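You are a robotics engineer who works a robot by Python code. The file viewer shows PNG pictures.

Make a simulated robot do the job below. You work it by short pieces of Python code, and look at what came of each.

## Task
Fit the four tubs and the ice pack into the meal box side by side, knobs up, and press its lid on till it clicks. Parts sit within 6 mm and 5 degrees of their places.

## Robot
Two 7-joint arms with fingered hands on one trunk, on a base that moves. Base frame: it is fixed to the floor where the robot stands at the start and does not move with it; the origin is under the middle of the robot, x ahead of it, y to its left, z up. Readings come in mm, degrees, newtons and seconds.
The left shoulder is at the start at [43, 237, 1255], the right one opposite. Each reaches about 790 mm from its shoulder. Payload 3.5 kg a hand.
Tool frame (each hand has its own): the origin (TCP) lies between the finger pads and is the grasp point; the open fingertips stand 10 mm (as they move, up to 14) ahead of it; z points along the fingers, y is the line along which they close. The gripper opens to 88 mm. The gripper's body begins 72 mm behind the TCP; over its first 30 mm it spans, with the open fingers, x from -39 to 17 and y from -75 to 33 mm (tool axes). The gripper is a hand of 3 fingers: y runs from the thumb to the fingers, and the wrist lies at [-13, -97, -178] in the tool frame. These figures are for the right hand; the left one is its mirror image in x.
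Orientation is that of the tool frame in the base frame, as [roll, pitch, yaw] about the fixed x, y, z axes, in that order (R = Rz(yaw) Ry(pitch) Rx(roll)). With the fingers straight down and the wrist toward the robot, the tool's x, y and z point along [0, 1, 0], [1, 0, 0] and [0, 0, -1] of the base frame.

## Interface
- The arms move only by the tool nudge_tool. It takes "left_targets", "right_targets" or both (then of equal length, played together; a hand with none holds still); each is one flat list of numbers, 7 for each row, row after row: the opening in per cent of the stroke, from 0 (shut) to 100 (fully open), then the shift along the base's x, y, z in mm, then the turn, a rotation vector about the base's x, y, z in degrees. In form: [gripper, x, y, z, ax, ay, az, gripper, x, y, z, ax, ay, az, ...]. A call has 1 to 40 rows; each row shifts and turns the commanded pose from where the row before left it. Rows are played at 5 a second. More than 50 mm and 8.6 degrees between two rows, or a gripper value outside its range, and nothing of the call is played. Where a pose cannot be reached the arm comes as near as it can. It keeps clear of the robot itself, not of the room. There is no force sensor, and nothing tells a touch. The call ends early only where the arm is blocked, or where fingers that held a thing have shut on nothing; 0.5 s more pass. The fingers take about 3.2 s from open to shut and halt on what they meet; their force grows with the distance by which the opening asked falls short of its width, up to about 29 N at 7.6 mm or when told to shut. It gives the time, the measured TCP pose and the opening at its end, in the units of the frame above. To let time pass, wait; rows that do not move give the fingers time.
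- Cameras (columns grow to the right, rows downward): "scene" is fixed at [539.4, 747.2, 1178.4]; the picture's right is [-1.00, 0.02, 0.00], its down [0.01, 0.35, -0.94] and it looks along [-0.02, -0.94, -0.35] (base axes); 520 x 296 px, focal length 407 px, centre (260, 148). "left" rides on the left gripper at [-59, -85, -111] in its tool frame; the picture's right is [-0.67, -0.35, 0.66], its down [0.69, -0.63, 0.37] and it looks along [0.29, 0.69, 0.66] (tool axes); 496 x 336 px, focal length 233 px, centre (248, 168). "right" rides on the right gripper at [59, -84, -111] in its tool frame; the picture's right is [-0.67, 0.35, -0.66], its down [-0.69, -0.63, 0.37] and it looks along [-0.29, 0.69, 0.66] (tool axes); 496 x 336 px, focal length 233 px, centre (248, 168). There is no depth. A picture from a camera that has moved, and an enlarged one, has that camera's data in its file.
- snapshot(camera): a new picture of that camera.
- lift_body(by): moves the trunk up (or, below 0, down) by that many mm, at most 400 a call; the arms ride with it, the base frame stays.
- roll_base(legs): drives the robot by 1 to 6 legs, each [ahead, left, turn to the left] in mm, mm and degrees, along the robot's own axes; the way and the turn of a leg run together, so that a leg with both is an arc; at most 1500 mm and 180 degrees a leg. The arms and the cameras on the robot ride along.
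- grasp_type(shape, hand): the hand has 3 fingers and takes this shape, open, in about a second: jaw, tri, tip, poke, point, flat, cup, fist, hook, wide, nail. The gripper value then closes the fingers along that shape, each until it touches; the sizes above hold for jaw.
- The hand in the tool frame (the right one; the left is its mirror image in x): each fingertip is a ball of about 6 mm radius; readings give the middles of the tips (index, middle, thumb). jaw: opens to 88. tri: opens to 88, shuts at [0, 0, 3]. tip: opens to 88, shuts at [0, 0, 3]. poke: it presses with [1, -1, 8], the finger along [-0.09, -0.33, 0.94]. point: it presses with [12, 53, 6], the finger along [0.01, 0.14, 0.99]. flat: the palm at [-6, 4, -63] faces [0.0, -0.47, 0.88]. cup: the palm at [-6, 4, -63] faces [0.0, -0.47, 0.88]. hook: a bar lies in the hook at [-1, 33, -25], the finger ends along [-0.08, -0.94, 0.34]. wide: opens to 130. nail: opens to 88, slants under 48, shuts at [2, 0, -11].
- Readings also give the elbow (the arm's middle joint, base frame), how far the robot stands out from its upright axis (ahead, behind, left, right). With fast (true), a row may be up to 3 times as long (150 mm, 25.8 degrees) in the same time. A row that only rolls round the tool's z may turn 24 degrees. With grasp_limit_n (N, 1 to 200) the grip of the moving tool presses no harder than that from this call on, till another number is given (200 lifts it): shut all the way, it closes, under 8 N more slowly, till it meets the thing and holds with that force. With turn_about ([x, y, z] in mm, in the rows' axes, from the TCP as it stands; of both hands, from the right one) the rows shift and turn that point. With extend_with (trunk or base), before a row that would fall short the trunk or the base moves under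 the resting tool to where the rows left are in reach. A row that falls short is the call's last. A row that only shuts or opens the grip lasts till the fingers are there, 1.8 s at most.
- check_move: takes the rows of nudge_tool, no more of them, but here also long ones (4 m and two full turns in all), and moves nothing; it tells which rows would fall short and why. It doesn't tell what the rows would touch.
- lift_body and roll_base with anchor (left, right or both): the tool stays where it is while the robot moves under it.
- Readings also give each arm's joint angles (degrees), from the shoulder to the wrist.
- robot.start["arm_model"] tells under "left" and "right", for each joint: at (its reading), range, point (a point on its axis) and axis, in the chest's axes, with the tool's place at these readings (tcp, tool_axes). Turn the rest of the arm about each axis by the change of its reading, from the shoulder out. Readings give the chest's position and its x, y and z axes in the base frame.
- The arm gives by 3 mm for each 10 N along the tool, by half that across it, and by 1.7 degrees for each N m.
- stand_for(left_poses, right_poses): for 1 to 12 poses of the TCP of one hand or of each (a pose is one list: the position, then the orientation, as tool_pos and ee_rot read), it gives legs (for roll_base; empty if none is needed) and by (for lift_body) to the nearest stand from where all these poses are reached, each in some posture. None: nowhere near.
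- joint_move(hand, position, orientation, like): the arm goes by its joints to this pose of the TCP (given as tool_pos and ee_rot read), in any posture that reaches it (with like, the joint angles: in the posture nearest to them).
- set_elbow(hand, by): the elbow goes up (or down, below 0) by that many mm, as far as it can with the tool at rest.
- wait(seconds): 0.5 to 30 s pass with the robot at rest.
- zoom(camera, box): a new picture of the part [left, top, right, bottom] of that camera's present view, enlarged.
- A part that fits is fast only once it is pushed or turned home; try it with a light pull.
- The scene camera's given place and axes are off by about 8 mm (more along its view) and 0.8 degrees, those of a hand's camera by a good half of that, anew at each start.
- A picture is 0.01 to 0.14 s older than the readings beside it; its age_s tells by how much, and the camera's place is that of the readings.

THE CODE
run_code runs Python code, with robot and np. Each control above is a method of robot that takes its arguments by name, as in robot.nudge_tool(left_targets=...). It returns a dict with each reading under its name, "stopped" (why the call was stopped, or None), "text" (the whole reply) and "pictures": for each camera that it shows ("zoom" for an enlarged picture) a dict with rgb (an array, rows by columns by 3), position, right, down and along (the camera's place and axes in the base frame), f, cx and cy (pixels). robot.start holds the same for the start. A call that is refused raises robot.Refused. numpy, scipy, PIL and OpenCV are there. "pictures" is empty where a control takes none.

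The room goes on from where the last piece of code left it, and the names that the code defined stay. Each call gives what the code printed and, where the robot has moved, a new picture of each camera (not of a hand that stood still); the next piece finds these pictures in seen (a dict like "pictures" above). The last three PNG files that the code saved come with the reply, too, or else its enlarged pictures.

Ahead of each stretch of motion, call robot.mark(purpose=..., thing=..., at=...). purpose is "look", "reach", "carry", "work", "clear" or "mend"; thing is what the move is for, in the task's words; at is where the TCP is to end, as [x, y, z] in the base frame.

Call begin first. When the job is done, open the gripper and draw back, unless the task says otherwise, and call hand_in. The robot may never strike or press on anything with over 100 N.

Request:
begin()

```text
The code runs in /workdir/runs/start0.
clock: 0.0
left_tool_pos: [537.2, 145.2, 1090.6]
left_ee_rot: [-179.9, 0.0, 90.0]
left_finger_gap: 87.6
left_shape: jaw
left_fingertips: [[-5.3, 48.8, 1.4], [8.5, 50.4, 3.1], [0.4, -49.3, 0.3]]
left_joint angles: [64.1, 46.5, -44.3, 105.3, 81.8, -110.2, 94.5]
left_elbow: [295.4, 389.1, 1184.1]
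right_tool_pos: [417.9, -250.6, 1034.3]
right_ee_rot: [-179.9, 0.0, 90.0]
right_finger_gap: 87.7
right_shape: jaw
right_fingertips: [[5.3, 49.3, 2.5], [-9.4, 50.2, 3.1], [0.0, -50.7, 0.6]]
right_joint angles: [23.9, 1.0, 12.2, 132.8, 68.6, -156.3, 62.7]
right_elbow: [162.4, -241.1, 973.4]
trunk travel left (down, up): [-321.0, 133.0]
robot x, y, heading: [0.8, -1.3, -0.0]
stands out: [601.0, 230.0, 464.0, 317.0]
chest position: [-11.5, -0.1, 1246.2]
chest axes: [[0.9987, 0.0, -0.0511], [0.0, 1.0, -0.0002], [0.0511, 0.0002, 0.9987]]
at 0 s; pictures: scene, right, left
```

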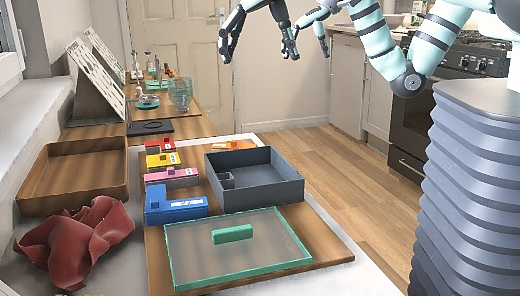

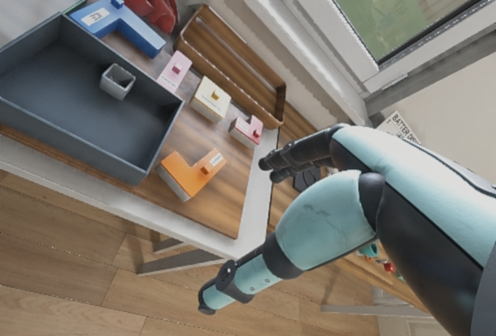

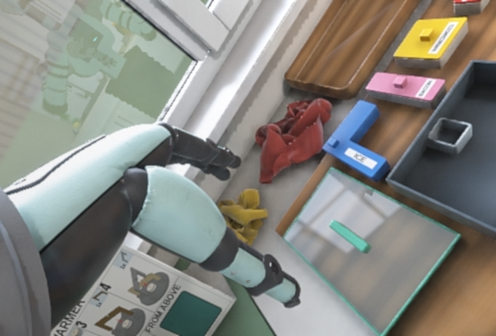

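```python
from PIL import Image
import pickle
print(robot.start.keys())
print(robot.start['text'])
print(robot.start['arm_model'])
for k,p in robot.start['pictures'].items():
    print(k,{a:(b if a!='rgb' else b.shape) for a,b in p.items()})
z=robot.zoom(camera='scene',box=[130,120,330,234]); zs=z['pictures']['zoom']
print({a:(b if a!='rgb' else b.shape) for a,b in zs.items()})
z=robot.zoom(camera='right',box=[0,0,300,210]); zr=z['pictures']['zoom']
z=robot.zoom(camera='left',box=[270,0,496,220]); zl=z['pictures']['zoom']
```

```text
dict_keys(['stopped', 'text', 'clock', 'left_tool_pos', 'left_ee_rot', 'left_finger_gap', 'left_shape', 'left_fingertips', 'left_joint angles', 'left_elbow', 'right_tool_pos', 'right_ee_rot', 'right_finger_gap', 'right_shape', 'right_fingertips', 'right_joint angles', 'right_elbow', 'trunk travel left (down, up)', 'robot x, y, heading', 'stands out', 'chest position', 'chest axes', 'pictures', 'arm_model'])
clock: 0.0
left_tool_pos: [537.2, 145.2, 1090.6]
left_ee_rot: [-179.9, 0.0, 90.0]
left_finger_gap: 87.6
left_shape: jaw
left_fingertips: [[-5.3, 48.8, 1.4], [8.5, 50.4, 3.1], [0.4, -49.3, 0.3]]
left_joint angles: [64.1, 46.5, -44.3, 105.3, 81.8, -110.2, 94.5]
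left_elbow: [295.4, 389.1, 1184.1]
right_tool_pos: [417.9, -250.6, 1034.3]
right_ee_rot: [-179.9, 0.0, 90.0]
right_finger_gap: 87.7
right_shape: jaw
right_fingertips: [[5.3, 49.3, 2.5], [-9.4, 50.2, 3.1], [0.0, -50.7, 0.6]]
right_joint angles: [23.9, 1.0, 12.2, 132.8, 68.6, -156.3, 62.7]
right_elbow: [162.4, -241.1, 973.4]
trunk travel left (down, up): [-321.0, 133.0]
robot x, y, heading: [0.8, -1.3, -0.0]
stands out: [601.0, 230.0, 464.0, 317.0]
chest position: [-11.5, -0.1, 1246.2]
chest axes: [[0.9987, 0.0, -0.0511], [0.0, 1.0, -0.0002], [0.0511, 0.0002, 0.9987]]
{'left': {'at': [64.07, 46.55, -44.34, 105.33, 81.8, -110.24, 94.47], 'range': [[-66.0, 170.0], [-23.0, 147.0], [-147.0, 147.0], [2.0, 144.0], [-164.0, 164.0], [-164.0, 164.0], [-172.0, 172.0]], 'point': [[36.9, 172.8, 1.1], [54.8, 236.9, 11.9], [125.7, 289.3, -7.7], [308.9, 390.8, -45.1], [371.3, 323.2, -17.8], [447.2, 156.9, 48.3], [482.6, 156.9, 6.1]], 'axis': [[0.0007, -0.9553, -0.2957], [0.4351, -0.2659, 0.8602], [-0.7844, -0.581, 0.2171], [0.0121, -0.3643, -0.9312], [-0.3907, 0.8555, -0.3398], [-0.9828, 0.0675, -0.1719], [-0.6429, -0.0002, 0.766]], 'slides': [False, False, False, False, False, False, False], 'tcp': [553.3, 144.2, -124.2], 'tool_axes': [[0.0, 1.0, 0.0002], [0.9986, 0.0, 0.0525], [0.0525, 0.0002, -0.9986]]}, 'right': {'at': [23.93, 1.03, 12.16, 132.8, 68.59, -156.33, 62.69], 'range': [[-66.0, 170.0], [-23.0, 147.0], [-147.0, 147.0], [2.0, 144.0], [-164.0, 164.0], [-164.0, 164.0], [-172.0, 172.0]], 'point': [[36.9, -173.2, 1.1], [45.0, -240.1, 2.7], [80.4, -239.5, -80.4], [189.4, -240.8, -263.1], [252.9, -249.0, -191.6], [331.8, -263.1, -14.5], [367.2, -263.1, -56.7]], 'axis': [[-0.0007, -0.9554, 0.2953], [-0.9131, -0.1198, -0.3897], [0.3918, 0.0066, -0.92], [-0.0821, -0.9957, -0.0421], [0.4062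, -0.0721, 0.911], [0.9109, -0.3974, 0.1115], [0.6429, 0.0001, -0.7659]], 'slides': [False, False, False, False, False, False, False], 'tcp': [437.9, -250.3, -187.0], 'tool_axes': [[0.0001, 1.0, 0.0002], [0.9986, -0.0001, 0.0525], [0.0525, 0.0002, -0.9986]]}}
scene {'position': array([ 539.4,  747.2, 1178.4]), 'right': array([-0.9998,  0.0217,  0.    ]), 'down': array([ 0.0076,  0.3489, -0.9371]), 'along': array([-0.0203, -0.9369, -0.3489]), 'f': 406.6, 'cx': 260.0, 'cy': 148.0, 'age_s': 0.093, 'rgb': (296, 520, 3)}
right {'position': array([ 333.5, -189.8, 1145.8]), 'right': array([ 0.3505, -0.6709,  0.6535]), 'down': array([-0.6311, -0.6847, -0.3645]), 'along': array([ 0.692 , -0.2847, -0.6634]), 'f': 232.7, 'cx': 248.0, 'cy': 168.0, 'age_s': 0.081, 'rgb': (336, 496, 3)}
left {'position': array([ 452. ,   86.5, 1202.5]), 'right': array([-0.3488, -0.6702, -0.6552]), 'down': array([-0.6304,  0.685 , -0.3652]), 'along': array([ 0.6936,  0.2856, -0.6613]), 'f': 232.7, 'cx': 248.0, 'cy': 168.0, 'age_s': 0.091, 'rgb': (336, 496, 3)}
{'position': array([ 539.4,  747.2, 1178.4]), 'right': array([-0.9998,  0.0217,  0.    ]), 'down': array([ 0.0076,  0.3489, -0.9371]), 'along': array([-0.0203, -0.9369, -0.3489]), 'f': 1055.8, 'cx': 337.9, 'cy': 72.7, 'age_s': 0.093, 'rgb': (296, 520, 3)}
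at 0 s; pictures: 002_zoom.png, 003_zoom.png, 004_zoom.png
```

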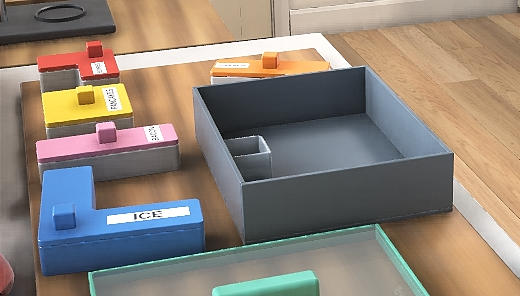

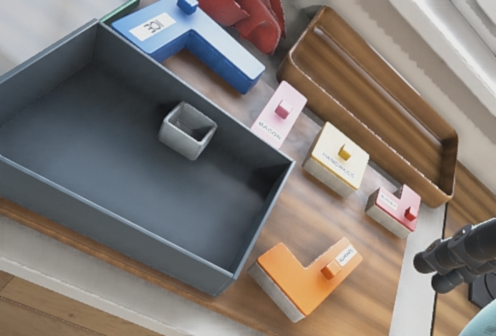

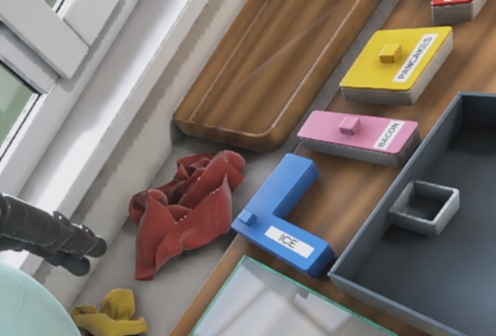

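```python
import cv2
def Z(cam,box):
    return robot.zoom(camera=cam,box=list(box))['pictures']['zoom']
def mosaic(cam,box,s=4):
    # builds a s-times picture of box from tiles
    base=robot.snapshot(camera=cam)['pictures'][cam]
    H,W=base['rgb'].shape[:2]
    tw,th=W/s,H/s
    l,t,r,b=box
    out=np.zeros((int((b-t)*s),int((r-l)*s),3),np.uint8)
    F=base['f']*s; CX=(base['cx']-l)*s; CY=(base['cy']-t)*s
    y=t
    while y<b:
        x=l
        while x<r:
            x0=min(x,W-tw); y0=min(y,H-th)
            z=Z(cam,[x0,y0,x0+tw,y0+th])
            k=F/z['f']
            M=np.array([[k,0,CX-k*z['cx']+0.5*(k-1)],[0,k,CY-k*z['cy']+0.5*(k-1)]])
            w=cv2.warpAffine(z['rgb'],M,(out.shape[1],out.shape[0]),flags=cv2.INTER_LINEAR,borderMode=cv2.BORDER_REPLICATE)
            m=cv2.warpAffine(np.ones(z['rgb'].shape[:2],np.uint8),M,(out.shape[1],out.shape[0]),flags=cv2.INTER_NEAREST)
            out[m>0]=w[m>0]
            x+=tw-2
        y+=th-2
    p=dict(base); p.update(rgb=out,f=F,cx=CX,cy=CY)
    return p
def save(p,name):
    Image.fromarray(p['rgb'] if isinstance(p,dict) else p).save(name)
S0=mosaic('scene',[130,125,360,296],5)
R0=mosaic('right',[0,0,280,215],4)
L0=mosaic('left',[270,0,496,336],4)
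save(S0,'S0.png');save(R0,'R0.png');save(L0,'L0.png')
for p in (S0,R0,L0): print(p['rgb'].shape,p['f'],p['cx'],p['cy'])
```

```text
(855, 1150, 3) 2033.0 650.0 115.0
(860, 1120, 3) 930.8 992.0 672.0
(1344, 904, 3) 930.8 -88.0 672.0
at 0 s; pictures: S0.png, R0.png, L0.png
```

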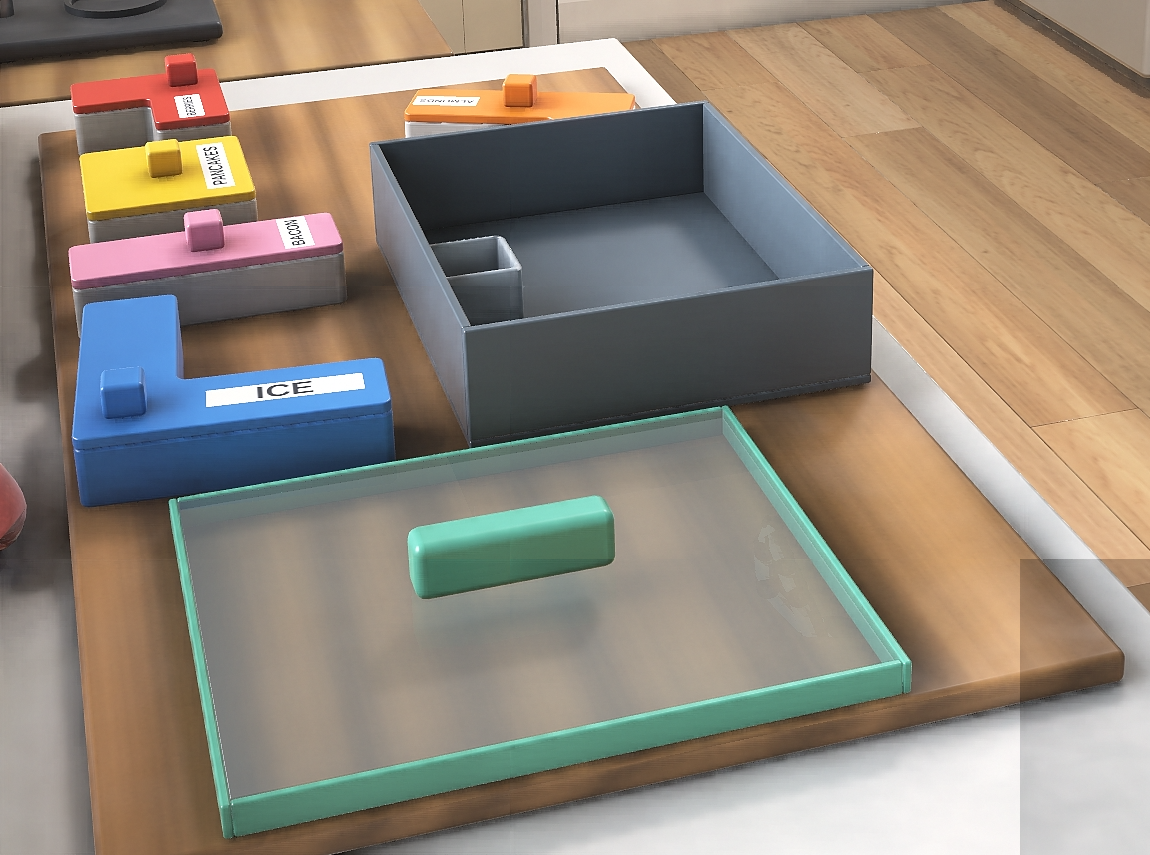

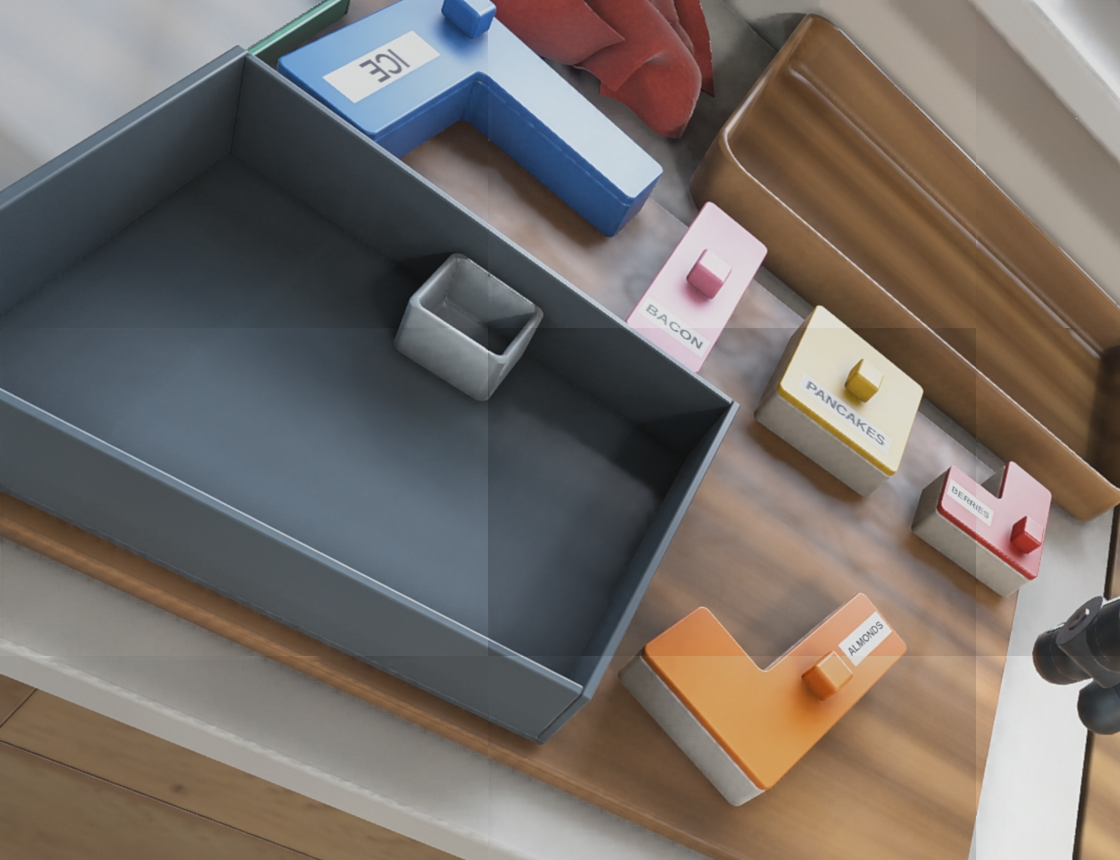

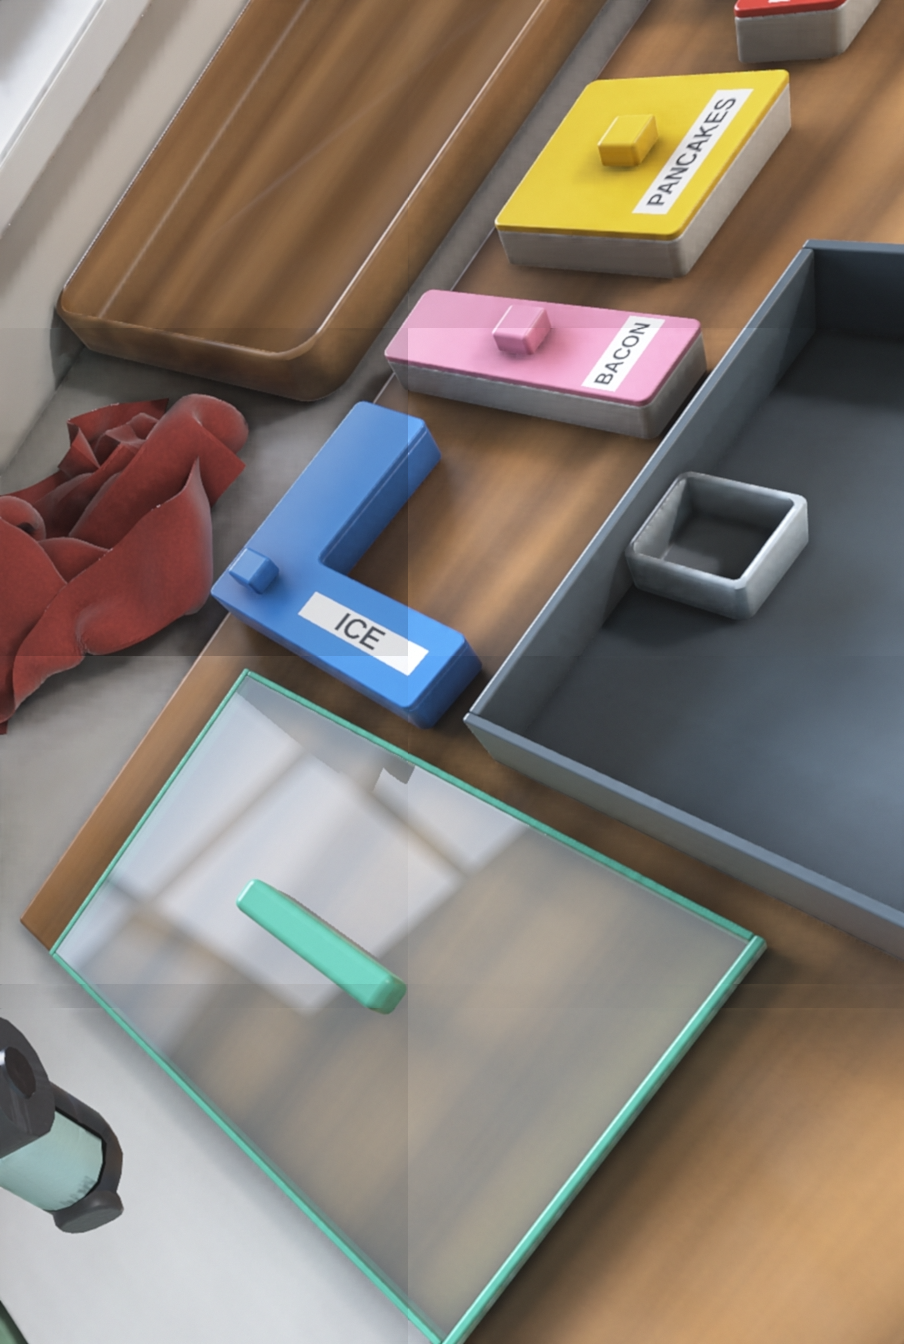

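```python
from scipy.spatial.transform import Rotation as Rot
from scipy.optimize import least_squares
np.set_printoptions(precision=2,suppress=True,linewidth=160)
def ray(p,u,v):
    d=p['along']+p['right']*(u-p['cx'])/p['f']+p['down']*(v-p['cy'])/p['f']
    return np.array(p['position'],float),d/np.linalg.norm(d)
def proj(p,X):
    X=np.atleast_2d(X)-p['position']
    z=X@p['along']
    return np.stack([p['cx']+p['f']*(X@p['right'])/z,p['cy']+p['f']*(X@p['down'])/z],1)
def tri(obs):
    A=np.zeros((3,3));b=np.zeros(3)
    for p,u,v in obs:
        o,d=ray(p,u,v);M=np.eye(3)-np.outer(d,d);A+=M;b+=M@o
    X=np.linalg.solve(A,b)
    res=[np.linalg.norm(np.cross(X-ray(p,u,v)[0],ray(p,u,v)[1])) for p,u,v in obs]
    return X,np.array(res)
def onz(p,u,v,z):
    o,d=ray(p,u,v);return o+d*(z-o[2])/d[2]
pts={'A':[(S0,467,328),(R0,240,48),(L0,467,718)],'B':[(S0,371,144),(R0,738,403),(L0,806,241)],'C':[(S0,707,101),(R0,588,698)],
'ice':[(S0,122,376),(L0,250,567)],'bacon':[(S0,203,216),(R0,712,266),(L0,519,320)],'pan':[(S0,163,146),(R0,868,373),(L0,627,130)],
'berr':[(S0,181,58),(R0,1029,529)],'alm':[(S0,520,78),(R0,833,670)],
'lid1':[(S0,170,500),(L0,247,670)],'lid2':[(S0,728,406),(L0,762,938)],'lid3':[(S0,222,803),(L0,50,952)],'Abot':[(S0,470,446),(L0,494,757)]}
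for k,o in pts.items(): print(k,*tri(o))
def rect(p,z,xr=(380,760),yr=(-330,330),s=2):
    # top view: up=+x, left=+y
    xs=np.arange(xr[1],xr[0],-1/s);ys=np.arange(yr[1],yr[0],-1/s)
    X,Y=np.meshgrid(xs,ys,indexing='ij')
    uv=proj(p,np.stack([X.ravel(),Y.ravel(),np.full(X.size,z)],1))-0.5
    return cv2.remap(p['rgb'],uv[:,0].reshape(X.shape).astype(np.float32),uv[:,1].reshape(X.shape).astype(np.float32),cv2.INTER_LINEAR)
```

```text
A [602.93  52.4  834.68] [9.25 7.8  8.26]
B [ 659.51 -142.82  834.1 ] [8.69 6.91 9.68]
C [ 495.46 -192.71  838.36] [5.19 5.19]
ice [723.98  71.83 828.59] [4.9 4.9]
bacon [726.94 -84.33 823.54] [7.67 6.8  9.27]
pan [ 761.79 -171.01  823.46] [7.4  6.62 9.46]
berr [ 772.5  -302.5   824.78] [2.56 2.56]
alm [ 588.49 -257.69  828.15] [3.87 3.87]
lid1 [702.97 106.41 796.77] [5.76 5.76]
lid2 [501.76  49.18 799.73] [7.81 7.81]
lid3 [656.74 269.91 795.63] [6.42 6.42]
Abot [599.97  61.21 791.48] [7.16 7.16]
at 0 s; pictures: none, as the robot has not moved
```

```python
a=rect(R0,812,xr=(400,850),yr=(-380,320),s=1.6);b=rect(L0,812,xr=(400,850),yr=(-380,320),s=1.6)
save(np.vstack([a,b]),'top.png')
SH=mosaic('scene',[205,0,345,75],6);save(SH,'SH.png')
def Rm(rpy): return Rot.from_euler('xyz',rpy,degrees=True).as_matrix()
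st=robot.start
for h in ('left','right'):
    T=np.array(st[h+'_tool_pos'])+np.array(st[h+'_fingertips'])@Rm(st[h+'_ee_rot']).T
    print(h,T,proj(SH,T))
```

```text
left [[ 586.    139.9  1089.11]
 [ 587.59  153.7  1087.41]
 [ 487.9   145.6  1090.39]] [[ 86.66 367.4 ]
 [ 76.14 383.13]
 [487.49 364.3 ]]
right [[ 467.2  -245.3  1031.71]
 [ 468.09 -260.   1031.11]
 [ 367.2  -250.6  1033.79]] [[455.77 368.13]
 [451.03 364.25]
 [701.36 360.19]]
at 0 s; pictures: top.png, SH.png
```

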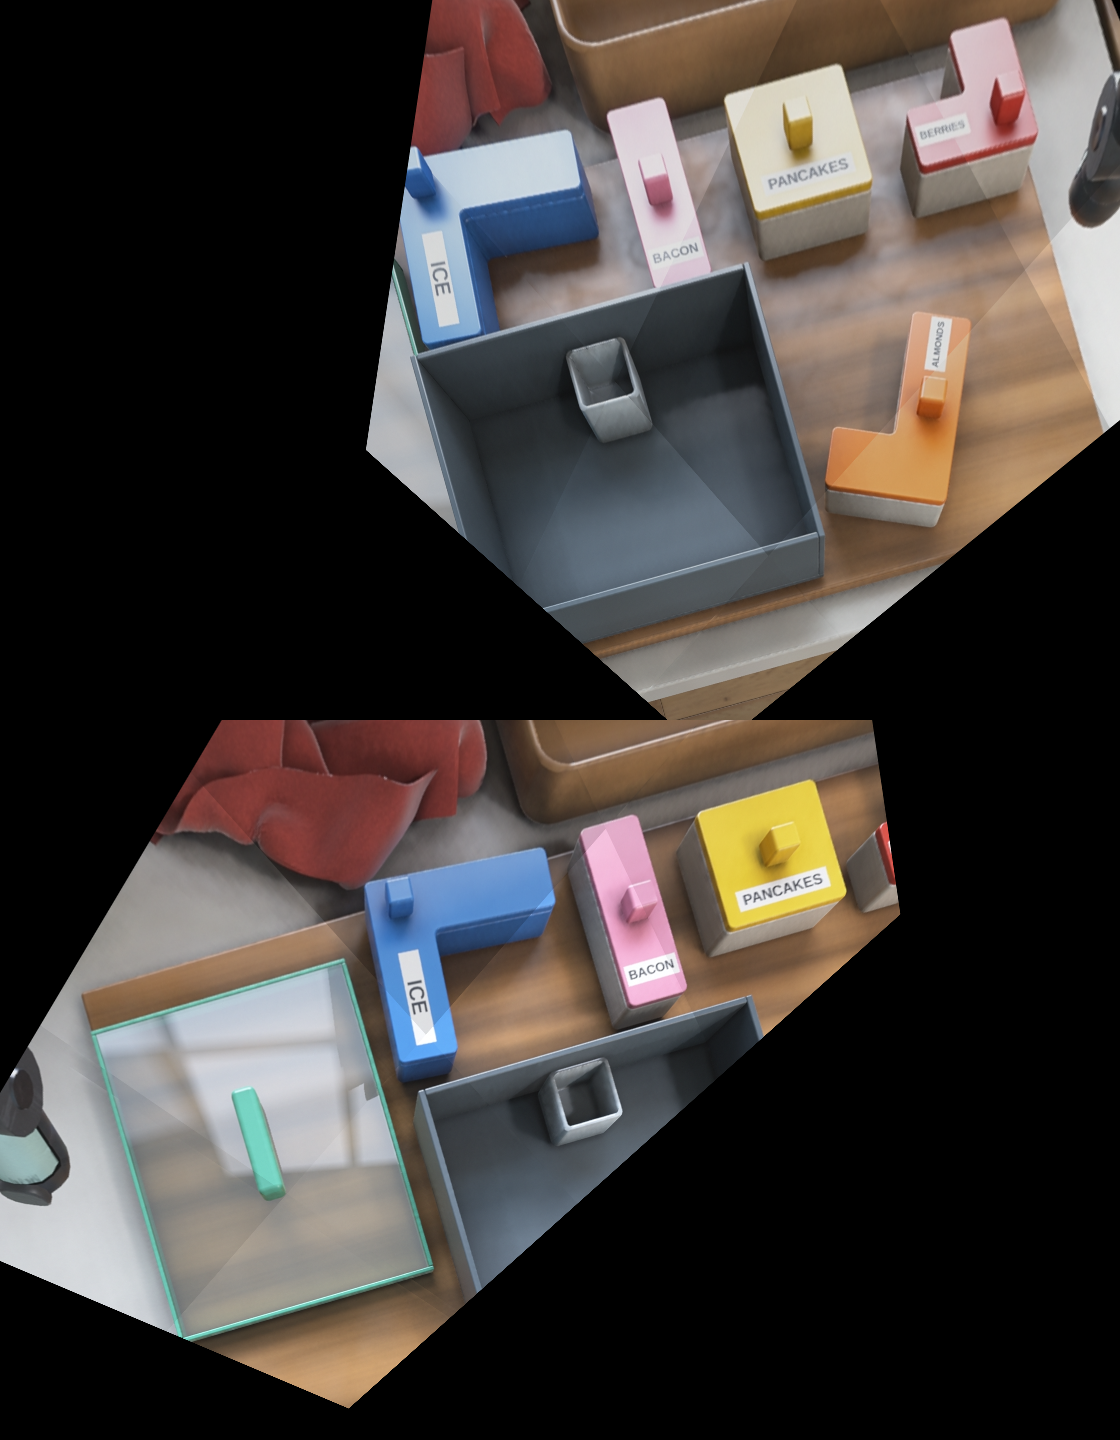

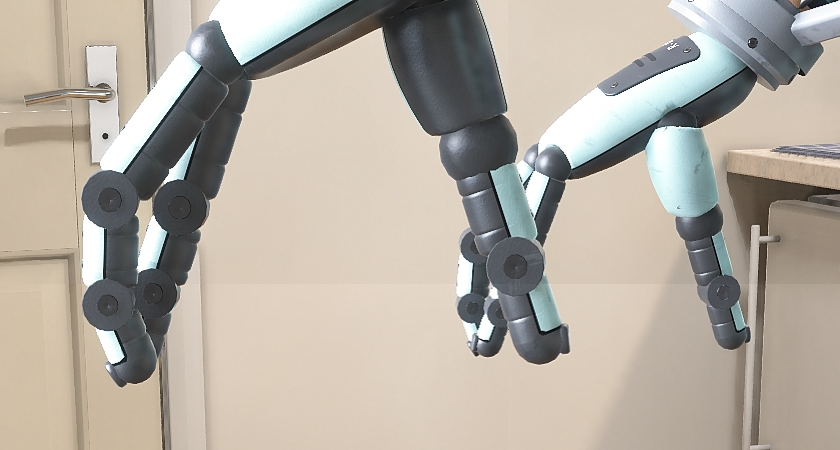

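```python
PC={'I':([(0,0),(0,1),(0,2),(1,0),(2,0)],(0,0)),'B':([(0,0),(1,0),(2,0)],(1,0)),'P':([(0,0),(0,1),(1,0),(1,1)],(.5,.5)),
'R':([(0,1),(1,0),(1,1)],(1,1)),'A':([(0,1),(1,1),(2,1),(2,0)],(1,1))}
def rotc(c,k):
    r,cc=c
    for _ in range(k%4): r,cc=-cc,r   # CCW seen from above
    return (r,cc)
sols=[]
def solve(free,left,cur):
    if not left: sols.append(dict(cur));return
    f=min(free)
    for n in left:
        seen_=set()
        for k in range(4):
            cs=[rotc(c,k) for c in PC[n][0]];m=min(cs);d=(f[0]-m[0],f[1]-m[1])
            s=frozenset((c[0]+d[0],c[1]+d[1]) for c in cs)
            if s in seen_: continue
            seen_.add(s)
            if s<=free:
                kn=rotc(PC[n][1],k)
                cur[n]=(k,s,(kn[0]+d[0],kn[1]+d[1]));solve(free-s,[x for x in left if x!=n],cur);del cur[n]
solve(frozenset((r,c) for r in range(4) for c in range(5))-{(0,2)},list(PC),{})
for s in sols:
    g=[['W']*5 for _ in range(4)]
    for n,(k,cs,kn) in s.items():
        for r,c in cs: g[r][c]=n if (r,c)==kn else n.lower()
    print('\n'.join(' '.join(r) for r in g),{n:(v[0]*90,v[2]) for n,v in s.items()},'\n')
```

```text
i a W r R
i a A a r
I i i p p
b B b p p {'I': (90, (2, 0)), 'A': (270, (1, 2)), 'R': (90, (0, 4)), 'P': (0, (2.5, 3.5)), 'B': (90, (3, 1))}
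at 0 s; pictures: none, as the robot has not moved
```

```python
RF=mosaic('right',[180,120,400,330],4);LF=mosaic('left',[100,120,320,330],4)
def tipsW(st,h): return np.array(st[h+'_tool_pos'])+np.array(st[h+'_fingertips'])@Rm(st[h+'_ee_rot']).T
def drawtips(p,st,h,im=None):
    im=p['rgb'].copy() if im is None else im
    T=tipsW(st,h)
    for X in T:
        d=X-p['position'];D=np.linalg.norm(d);d/=D
        e1=np.cross(d,[0,0,1]);e1/=np.linalg.norm(e1);e2=np.cross(d,e1)
        a=np.linspace(0,2*np.pi,40)
        uv=proj(p,X+6*(np.outer(np.cos(a),e1)+np.outer(np.sin(a),e2)))
        cv2.polylines(im,[np.round(uv-.5).astype(np.int32)],True,(255,0,0),1)
    return im
save(drawtips(RF,st,'right'),'RF.png');save(drawtips(LF,st,'left'),'LF.png')
print(proj(RF,tipsW(st,'right')),proj(LF,tipsW(st,'left')))
```

```text
[[320.26 167.77]
 [367.06 216.24]
 [105.2  687.54]] [[550.14 159.05]
 [508.79 204.7 ]
 [763.24 664.12]]
at 0 s; pictures: RF.png, LF.png
```

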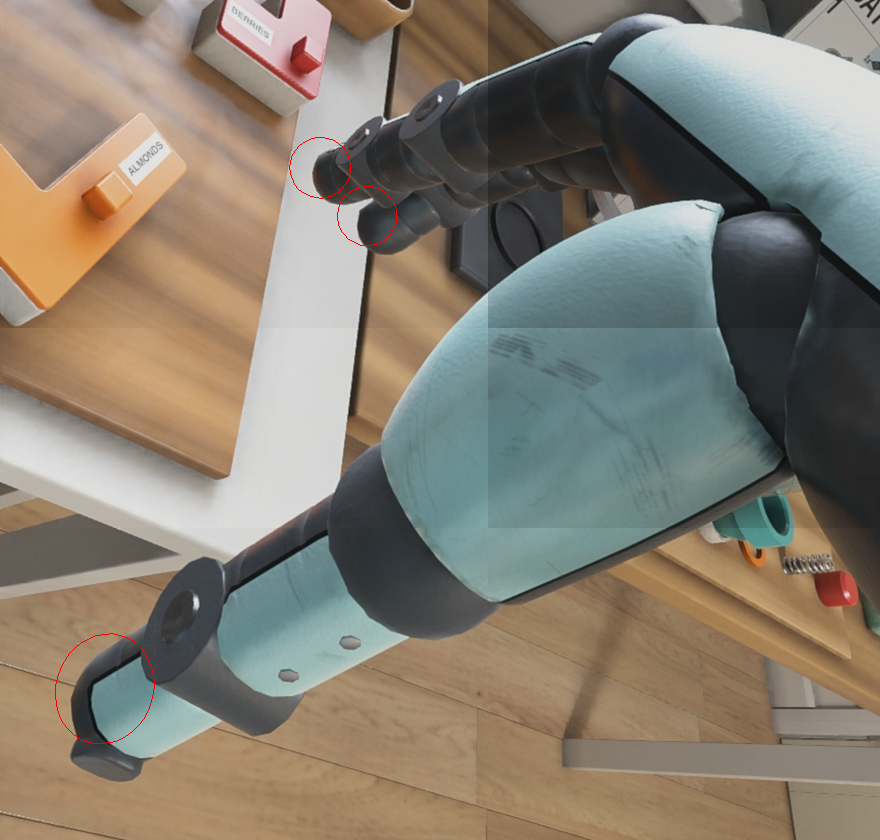

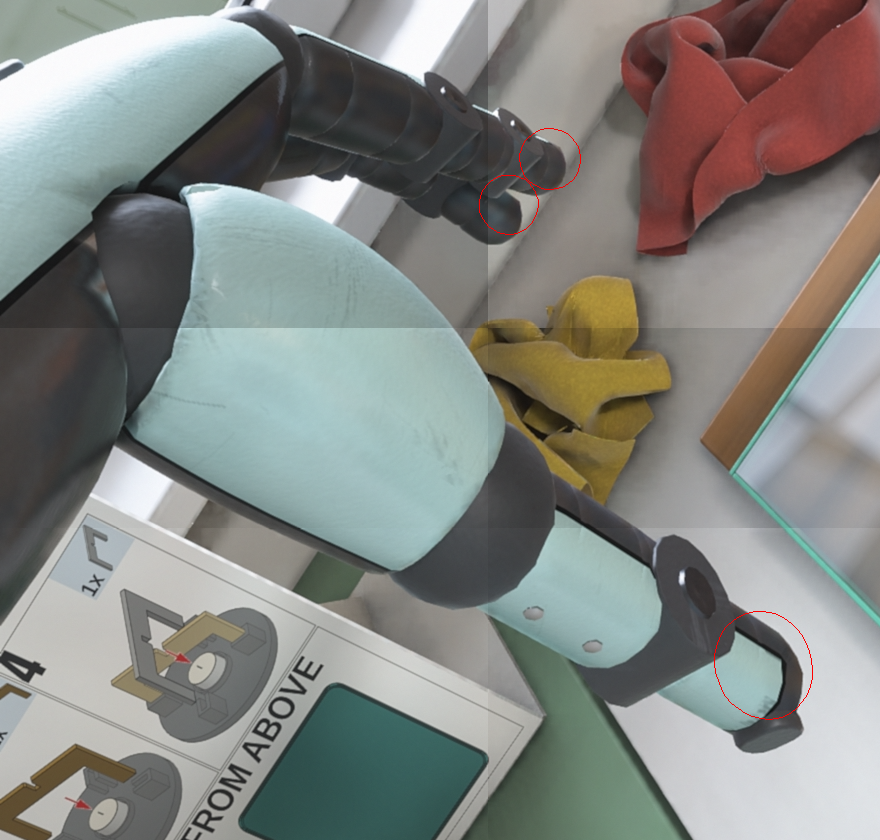

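```python
import copy
P={}
SIG={}
def addp(n,v,s=None):
    P[n]=float(v)
    if s: SIG[n]=(float(v),s)
for c,(sp,sr) in {'scene':(7,.6),'right':(3,.35),'left':(3,.35)}.items():
    for i in range(3): addp(f'{c}_p{i}',0,sp*(1.5 if i==2 else 1)); addp(f'{c}_r{i}',0,sr)
for n,v,s in [('z0',785,30),('cell',40,5),('gap',1.5,2),('h',28,8),('kw',14,3),('kh',14,4),('bx',170,15),('by',210,15),('bh',48,10),('bt',3,1),('bf',3,1),
   ('lx',215,15),('ly',175,15),('lh',13,5),('hl',70,10),('hw',14,4),('hh',20,6)]: addp(n,v,s)
for n,(x,y,a) in {'box':(550,-70,16),'I':(724,72,10),'B':(727,-84,16),'P':(762,-171,16),'R':(772,-302,15),'A':(588,-258,-7),'lid':(580,160,16)}.items():
    addp(n+'_x',x,100);addp(n+'_y',y,100);addp(n+'_a',a,30)
def cal(p,cam,P_=None):
    P_=P_ or P
    Rc=np.stack([p['right'],p['down'],p['along']],1)
    U,_,Vt=np.linalg.svd(Rc);Rc=U@Vt
    dp=np.array([P_[f'{cam}_p{i}'] for i in range(3)]);dr=np.array([P_[f'{cam}_r{i}'] for i in range(3)])
    R2=Rc@Rot.from_rotvec(np.radians(dr)).as_matrix()
    q=dict(p);q.update(position=np.array(p['position'])+Rc@dp,right=R2[:,0],down=R2[:,1],along=R2[:,2]);return q
def W(n,L,P_=None):
    P_=P_ or P
    a=np.radians(P_[n+'_a']);c,s=np.cos(a),np.sin(a);L=np.atleast_2d(np.array(L,float))
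    return np.stack([P_[n+'_x']+c*L[:,0]-s*L[:,1],P_[n+'_y']+s*L[:,0]+c*L[:,1],P_['z0']+P_.get(n+'_z',0)+L[:,2]],1)
# outlines (CCW), in cells about the knob, with the sign of shrink
OUT={'I':[(.5,.5),(-2.5,.5),(-2.5,-.5),(-.5,-.5),(-.5,-2.5),(.5,-2.5)],'B':[(1.5,.5),(-1.5,.5),(-1.5,-.5),(1.5,-.5)],'P':[(1,1),(-1,1),(-1,-1),(1,-1)],
'R':[(1.5,.5),(.5,.5),(.5,1.5),(-.5,1.5),(-.5,-.5),(1.5,-.5)],'A':[(1.5,.5),(-.5,.5),(-.5,1.5),(-1.5,1.5),(-1.5,-.5),(1.5,-.5)]}
INW={}
for n,o in OUT.items():
    o=np.array(o,float);d1=o-np.roll(o,1,0);d2=np.roll(o,-1,0)-o
    nn=lambda d:np.stack([-d[:,1],d[:,0]],1)/np.linalg.norm(d,axis=1)[:,None]
    INW[n]=nn(d1)+nn(d2);OUT[n]=o
def outline(n,P_=None):
    P_=P_ or P
    return OUT[n[0]]*P_['cell']+INW[n[0]]*P_['gap']
SQ=np.array([(1,1),(-1,1),(-1,-1),(1,-1)],float)
def mp(key,P_):
    n,k,i=key
    if n=='box':
        xy=SQ[i]*[P_['bx']/2,P_['by']/2]
        if k=='top': return W(n,[*xy,P_['bh']],P_)[0]
        if k=='bot': return W(n,[*xy,0],P_)[0]
        if k=='in': return W(n,[*(xy-SQ[i]*P_['bt']),P_['bf']],P_)[0]
    if n=='lid':
        xy=SQ[i]*[P_['lx']/2,P_['ly']/2]
        return W(n,[*xy,P_['lh'] if k=='top' else 0],P_)[0]
    if k=='knob': return W(n,[0,0,P_['h']+P_['kh']],P_)[0]
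    return W(n,[*outline(n,P_)[i],P_['h'] if k=='top' else 0],P_)[0]
OBS=[]
def ob(p,cam,lst,s=2.5):
    for key,u,v in lst: OBS.append((p,cam,key,u,v,s))
ob(S0,'scene',[(('box','top',0),466,328),(('box','top',3),370,143),(('box','top',2),707,100),(('box','top',1),874,266),(('box','bot',0),469,447),(('box','bot',1),871,381),(('box','in',2),704,192),
(('I','knob',0),122,375),(('B','knob',0),203,215),(('P','knob',0),163,145),(('R','knob',0),181,58),(('A','knob',0),520,78),
(('lid','top',3),169,499),(('lid','top',2),728,405),(('lid','top',0),220,806),(('lid','top',1),913,662),(('lid','bot',0),223,840),(('lid','bot',1),911,693),
(('I','top',0),71,441),(('I','top',1),392,402),(('I','top',2),381,356),(('I','top',4),176,293),(('I','top',5),83,302),(('I','bot',0),80,508),
(('B','top',0),70,281),(('B','top',1),344,245),(('B','top',2),330,211),(('B','top',3),68,245),(('P','top',0),86,213),(('P','top',1),257,192),(('P','top',2),237,135),(('P','top',3),79,153)])
ob(R0,'right',[(('box','top',0),240,45),(('box','top',3),740,403),(('box','top',2),588,700),(('box','bot',2),541,744),(('box','in',0),232,153),
(('B','knob',0),712,266),(('P','knob',0),868,373),(('R','knob',0),1029,529),(('A','knob',0),833,670),
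(('I','top',1),275,60),(('I','top',2),371,137),(('I','top',3),479,70),(('I','top',4),633,201),(('I','top',5),664,168),(('B','top',0),708,199),(('B','top',3),769,247),
(('P','top',0),818,303),(('P','top',1),777,390),(('P','top',2),893,476),(('P','top',3),925,388),
(('A','top',0),862,590),(('A','top',1),765,670),(('A','top',2),704,604),(('A','top',3),641,650),(('A','top',4),765,790),(('A','top',5),909,645),
(('R','top',0),1011,460),(('R','top',2),951,464),(('R','top',3),937,504),(('R','top',4),1036,579),(('R','top',5),1053,492)])
ob(L0,'left',[(('box','top',0),464,719),(('box','top',3),805,240),(('box','bot',0),494,758),(('box','in',3),815,331),
(('I','knob',0),250,566),(('B','knob',0),519,320),(('P','knob',0),627,130),(('lid','top',3),246,668),(('lid','top',2),765,938),(('lid','top',0),49,952),
(('I','top',0),209,594),(('I','top',1),409,711),(('I','top',2),468,637),(('I','top',3),319,560),(('I','top',4),428,420),(('I','top',5),360,399),
(('B','top',0),383,355),(('B','top',1),645,404),(('B','top',2),704,319),(('B','top',3),428,288),(('P','top',0),493,225),(('P','top',1),677,236),(('P','top',2),793,68),(('P','top',3),590,80)])
for p,cam,h,uvs,s in [(SH,'scene','left',[None,(132,361),(538,340)],4),(SH,'scene','right',[(487,342),None,(730,335)],3),(RF,'right','right',[(342,176),(388,225),(121,695)],7),(LF,'left','left',[(537,168),(493,215),(753,678)],7)]:
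    T=tipsW(st,h)
    for X,uv in zip(T,uvs):
        if uv: OBS.append((p,cam,X,uv[0],uv[1],s))
def fit(resf,names=None,loss='soft_l1'):
    names=names or list(P)
    def f(x):
        Q=dict(P);Q.update(zip(names,x))
        return np.concatenate([resf(Q),[(Q[n]-SIG[n][0])/SIG[n][1] for n in names if n in SIG]])
    r=least_squares(f,[P[n] for n in names],loss=loss,f_scale=2)
    P.update(zip(names,map(float,r.x)))
    sd=np.sqrt(np.diag(np.linalg.pinv(r.jac.T@r.jac)))
    return r,dict(zip(names,sd))
def res_pts(Q,obs=None):
    out=[];cache={}
    for p,cam,key,u,v,s in (OBS if obs is None else obs):
        if id(p) not in cache: cache[id(p)]=cal(p,cam,Q)
        X=mp(key,Q) if isinstance(key,tuple) else key
        out.append((proj(cache[id(p)],X)[0]-[u,v])/s)
    return np.concatenate(out)
r,sd=fit(res_pts)
def show(sd): print('; '.join(f'{n}={P[n]:.2f}±{s:.2f}' for n,s in sd.items()))
show(sd)
e=res_pts(P).reshape(-1,2);print(np.sqrt((e**2).mean()))
for o,x in zip(OBS,e):
    if np.abs(x).max()>1.2 or not isinstance(o[2],tuple): print(o[1],o[2],x*o[5])
```

```text
scene_p0=-12.77±1.79; scene_r0=-0.40±0.10; scene_p1=2.79±1.55; scene_r1=-0.17±0.13; scene_p2=-5.47±3.75; scene_r2=0.83±0.13; right_p0=-2.44±0.84; right_r0=0.14±0.20; right_p1=-1.01±1.10; right_r1=-0.19±0.16; right_p2=0.01±1.32; right_r2=-0.26±0.14; left_p0=1.64±0.88; left_r0=0.11±0.20; left_p1=-1.97±1.03; left_r1=0.10±0.19; left_p2=-1.59±1.25; left_r2=0.21±0.13; z0=774.01±1.67; cell=39.88±0.28; gap=0.67±0.26; h=27.68±0.70; kw=14.00±3.00; kh=13.73±0.51; bx=169.63±0.94; by=207.75±0.93; bh=52.22±0.81; bt=3.19±0.63; bf=3.55±0.85; lx=216.88±1.23; ly=177.49±1.32; lh=10.73±0.73; hl=70.00±10.00; hw=14.00±4.00; hh=20.00±6.00; box_x=558.97±0.89; box_y=-67.87±0.96; box_a=16.02±0.19; I_x=740.49±1.46; I_y=66.35±1.20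; I_a=11.25±0.27; B_x=737.43±1.52; B_y=-84.29±1.19; B_a=15.73±0.44; P_x=772.76±1.74; P_y=-173.04±1.40; P_a=16.03±0.43; R_x=788.86±2.19; R_y=-303.23±1.79; R_a=14.86±0.97; A_x=602.46±1.27; A_y=-258.00±1.25; A_a=-7.58±0.55; lid_x=590.33±1.00; lid_y=158.32±1.29; lid_a=15.84±0.22
0.48346566050730505
right ('R', 'knob', 0) [3.22 0.35]
right ('P', 'top', 1) [-0.01 -3.58]
left ('box', 'bot', 0) [3.63 1.16]
scene [ 587.59  153.7  1087.41] [-1.33  0.69]
scene [ 487.9   145.6  1090.39] [-0.23 -3.06]
scene [ 467.2  -245.3  1031.71] [-0.54  2.11]
scene [ 367.2  -250.6  1033.79] [ 0.9  -2.46]
right [ 467.2  -245.3  1031.71] [-6.26 -0.64]
right [ 468.09 -260.   1031.11] [-5.98 -1.08]
right [ 367.2  -250.6  1033.79] [4.57 2.72]
left [ 586.    139.9  1089.11] [3.58 3.3 ]
left [ 587.59  153.7  1087.41] [6.97 1.39]
left [ 487.9   145.6  1090.39] [-4.82 -3.04]
at 0 s; pictures: none, as the robot has not moved
```

```python
SOL={'I':(90,(2,0)),'A':(-90,(1,2)),'R':(90,(0,4)),'P':(0,(2.5,3.5)),'B':(90,(3,1))}
def dest(n):
    k,(r,c)=SOL[n]
    return W('box',[(1.5-r)*40,(2-c)*40,P['bf']])[0],P['box_a']+k
def pose(xyz,psi): return [float(v) for v in xyz]+[180.,0.,float((90+psi+180)%360-180)]
zg=P['z0']+P['h']+8
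def pp(n,k0,rot=None):
    d,a=dest(n)
    if rot is not None: a=P['box_a']+rot
    return [pose([P[n+'_x'],P[n+'_y'],zg],P[n+'_a']+k0),pose([d[0],d[1],zg+3],a+k0)]
lidp=[pose([P['lid_x'],P['lid_y'],795],P['lid_a']-90),pose([P['box_x'],P['box_y'],838],16)]
for n in SOL: print(n,dest(n))
Lp=pp('I',-90)+lidp
for name,L_,R_ in [('a',Lp+pp('B',0,-90),pp('R',0)+pp('P',0)+pp('A',90)),('b',Lp+pp('B',0,-90),pp('R',-90)+pp('P',0)+pp('A',90)),('c',Lp,pp('B',0)+pp('R',0)+pp('P',0)+pp('A',90)),('d',Lp,pp('B',0)+pp('R',-90)+pp('P',0)+pp('A',90))]:
    r=robot.stand_for(left_poses=L_,right_poses=R_);print(name,r['text'])
Sc=cal(robot.start['pictures']['scene'],'scene')
for uv in [(253,133),(401,295),(330,218)]: print(onz(Sc,*uv,762))
Rc=cal(robot.start['pictures']['right'],'right')
for uv in [(0,150),(100,198),(236,257)]: print(onz(Rc,*uv,762))
Sfull=mosaic('scene',[0,0,520,296],2.5);save(Sfull,'Sfull.png')
```

```text
I (array([517.67,   3.5 , 777.56]), 106.01801162446176)
A (array([578.2 , -62.35, 777.56]), -73.98198837553824)
R (array([ 638.72, -128.21,  777.56]), 106.01801162446176)
P (array([ 537.08, -136.58,  777.56]), 16.018011624461764)
B (array([490.26, -45.98, 777.56]), 106.01801162446176)
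a legs: [[225.0, -75.0, 0.0]]
by: -100.0
b legs: [[225.0, -75.0, 0.0]]
by: -100.0
c legs: [[225.0, -75.0, 0.0]]
by: -100.0
d legs: [[225.0, -75.0, 0.0]]
by: -100.0
[ 551.2  -475.86  762.  ]
[340.47 278.1  762.  ]
[403.66  56.53 762.  ]
[437.2  -48.22 762.  ]
[ 464.08 -168.58  762.  ]
[ 531.55 -420.39  762.  ]
at 0 s; pictures: scene, Sfull.png
```

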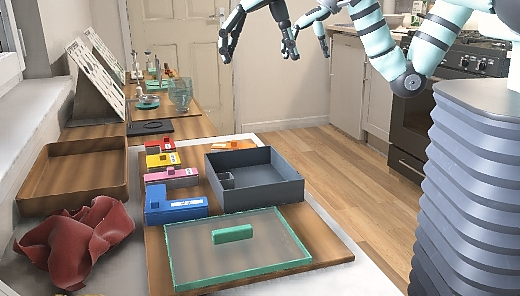

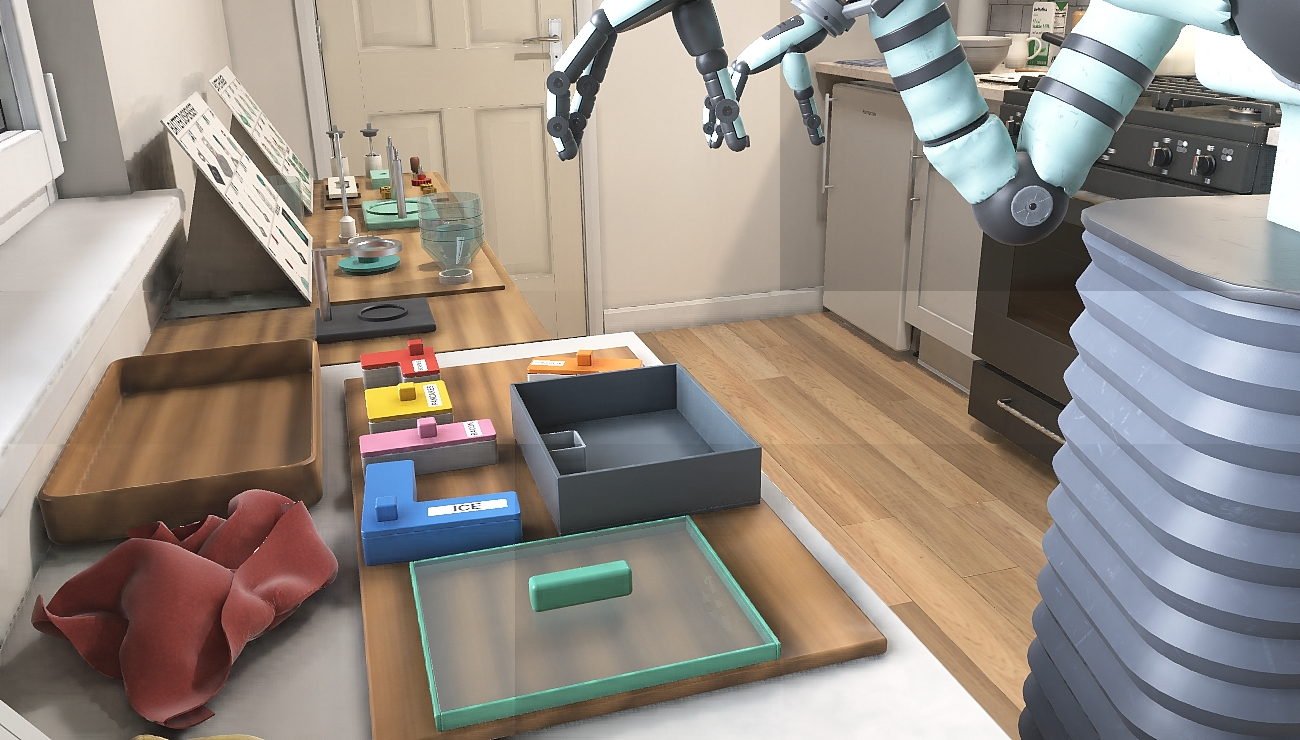

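```python
AM=robot.start['arm_model']
def rv(ax,a):
    ax=np.array(ax);ax=ax/np.linalg.norm(ax);K=np.array([[0,-ax[2],ax[1]],[ax[2],0,-ax[0]],[-ax[1],ax[0],0]]);return np.eye(3)+np.sin(a)*K+(1-np.cos(a))*K@K
def fk(h,q,full=False):
    m=AM[h];R=np.eye(3);t=np.zeros(3);pts=[];axs=[]
    for i in range(7):
        p=np.array(m['point'][i]);pts.append(R@p+t);axs.append(R@m['axis'][i])
        Ri=rv(m['axis'][i],np.radians(q[i]-m['at'][i]));t=R@(p-Ri@p)+t;R=R@Ri
    X=R@m['tcp']+t;Rt=R@np.array(m['tool_axes']).T
    return (X,Rt,np.array(pts),np.array(axs)) if full else (X,Rt)
def ik(h,X,Rt,q0,n=60):
    q=np.array(q0,float);rg=np.array(AM[h]['range'])
    for _ in range(n):
        x,r,pts,axs=fk(h,q,True)
        e=np.r_[X-x,200*Rot.from_matrix(Rt@r.T).as_rotvec()]
        if np.linalg.norm(e)<.3: break
        J=np.vstack([np.cross(axs,x-pts).T,200*axs.T])
        dq=J.T@np.linalg.solve(J@J.T+100*np.eye(6),e)
        dq*=min(1,.3/np.abs(dq).max())
        q=np.clip(q+np.degrees(dq),rg[:,0]+2,rg[:,1]-2)
    x,r,pts,axs=fk(h,q,True);J=np.vstack([np.cross(axs,x-pts).T,200*axs.T])
    return q,np.linalg.norm(e),np.linalg.svd(J)[1][-1],pts
def sim(h,stand,poses,verbose=True):
    x,y,a,dz=stand;Rz=rv([0,0,1],np.radians(a))
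    Cp=Rz@(np.array(st['chest position'])+[0,0,dz])+[x,y,0];CR=Rz@np.array(st['chest axes']).T
    q=np.array(st[h+'_joint angles']);X0,R0_=fk(h,q)
    for nm,p in poses:
        X1=CR.T@(np.array(p[:3])-Cp);R1=CR.T@Rm(p[3:]);w=Rot.from_matrix(R1@R0_.T).as_rotvec();em=0;sm=1e9
        for t in np.linspace(0,1,12)[1:]:
            q,e,s,pts=ik(h,X0+(X1-X0)*t,Rot.from_rotvec(w*t).as_matrix()@R0_,q);em=max(em,e);sm=min(sm,s)
        print(f'  {h} {nm}',np.round(q),f'err {e:.1f} max {em:.1f} sv {sm:.0f} elbow',np.round(CR@pts[3]+Cp))
        X0,R0_=X1,R1
def nm(n,l): return [(n+'pick',l[0]),(n+'put',l[1])]
for stand in [(175,-110,16,-130),(190,-140,16,-180)]:
    print(stand, 403-(stand[0]*np.cos(.279)+stand[1]*np.sin(.279)))
    sim('right',stand,nm('R',pp('R',0))+nm('P',pp('P',0))+nm('A',pp('A',90))+nm('B',pp('B',0)))
    sim('right',stand,nm('R-90',pp('R',-90)))
    sim('left',stand,nm('I',pp('I',-90))+nm('B',pp('B',0,-90))+nm('lid',lidp))
```

```text
(175, -110, 16, -130) 265.0604102194188
  right Rpick [ 26.  21.  12.  94.  50. -99.  29.] err 0.0 max 0.0 sv 46 elbow [ 441. -391.  872.]
  right Rput [  31.   22.  -10.   96.  106. -123.  -14.] err 0.0 max 0.0 sv 96 elbow [ 461. -372.  882.]
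  right Ppick [  31.   11.    0.   94.   38. -101.   40.] err 0.0 max 0.0 sv 95 elbow [ 446. -322.  868.]
  right Pput [  -2.   -4.  -23.  136.   24. -121.   54.] err 0.0 max 0.0 sv 74 elbow [ 260. -303.  815.]
  right Apick [   9.   29.    7.  117.  105. -121.   -4.] err 0.0 max 0.0 sv 60 elbow [ 367. -456.  857.]
  right Aput [  11.   -9.  -25.  120.   19. -119.   59.] err 0.0 max 0.0 sv 67 elbow [ 313. -258.  826.]
  right Bpick [  33.    2.   -8.   93.   29. -103.   50.] err 0.0 max 0.0 sv 92 elbow [ 435. -274.  867.]
  right Bput [  20.   12.  -26.  119.   92. -123.    6.] err 0.0 max 0.0 sv 80 elbow [ 393. -339.  839.]
  right R-90pick [  43.    4.   16.   74.    8. -134.  123.] err 0.0 max 0.1 sv 51 elbow [ 482. -270.  904.]
  right R-90put [  18.   12.  -19.  119.   41. -118.   67.] err 0.0 max 0.0 sv 79 elbow [ 388. -350.  837.]
  left Ipick [ 81.   3. -30.   4. 107. -88. -65.] err 8.4 max 8.4 sv 10 elbow [ 451.  132. 1072.]
  left Iput [ 104.   24. -115.  122. -161.   86.  -68.] err 0.0 max 1086.6 sv 2 elbow [ 445.  200. 1184.]
  left Bpick [  95.   -1. -104.   51. -131.   65. -110.] err 0.1 max 0.1 sv 52 elbow [ 453.   86. 1103.]
  left Bput [ 105.   32. -121.  116. -141.   10. -130.] err 0.0 max 0.2 sv 45 elbow [ 428.  240. 1201.]
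  left lidpick [ 106.   39. -145.   85. -143.  -38. -113.] err 0.3 max 0.3 sv 46 elbow [ 408.  278. 1205.]
  left lidput [  97.   17.  -99.  108. -159.   96.  -87.] err 0.0 max 0.2 sv 41 elbow [ 454.  174. 1145.]
(190, -140, 16, -180) 258.90227417187987
  right Rpick [  29.   19.   11.  101.   53. -113.   39.] err 0.0 max 0.0 sv 43 elbow [ 468. -401.  826.]
  right Rput [  35.   18.   -9.  101.  111. -133.    1.] err 0.0 max 0.0 sv 84 elbow [ 489. -373.  839.]
  right Ppick [  35.    8.   -1.   99.   41. -114.   48.] err 0.0 max 0.0 sv 84 elbow [ 473. -327.  829.]
  right Pput [   5.  -11.  -28.  139.   27. -139.   64.] err 0.0 max 0.0 sv 75 elbow [ 295. -286.  773.]
  right Apick [  16.   16.   13.  124.  120. -154.   24.] err 0.0 max 0.1 sv 36 elbow [ 401. -415.  791.]
  right Aput [  14.  -20.  -25.  121.   16. -128.   59.] err 0.0 max 0.1 sv 36 elbow [ 321. -231.  796.]
  right Bpick [  37.   -7.   -4.   96.   26. -114.   51.] err 0.0 max 0.0 sv 95 elbow [ 445. -254.  831.]
  right Bput [  21.   -7.  -20.  121.  103. -156.   27.] err 0.0 max 0.0 sv 47 elbow [ 379. -277.  791.]
  right R-90pick [  47.   -2.   19.   80.    8. -146.  126.] err 0.0 max 0.1 sv 50 elbow [ 497. -266.  866.]
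  right R-90put [  24.    3.  -18.  122.   44. -135.   72.] err 0.0 max 0.0 sv 74 elbow [ 409. -321.  792.]
  left Ipick [ 72.  16. -36.  36. 114. -97. -44.] err 0.0 max 0.1 sv 37 elbow [447. 179. 992.]
  left Iput [  48.   29.  -58.  132.   80. -148.  141.] err 0.0 max 0.2 sv 38 elbow [354. 250. 891.]
  left Bpick [  72.    5.  -57.   68.   57. -100.   99.] err 0.0 max 0.0 sv 44 elbow [448. 114. 965.]
  left Bput [ 54.  42. -58. 124.  93. -76.  16.] err 0.0 max 0.0 sv 82 elbow [348. 304. 946.]
  left lidpick [ 51.  54. -47.  91. 123. -82. -31.] err 0.0 max 0.0 sv 82 elbow [304. 348. 971.]
  left lidput [  72.   22.  -70.  118.   87. -135.  149.] err 0.1 max 0.1 sv 61 elbow [437. 202. 983.]
at 0 s; pictures: none, as the robot has not moved
```

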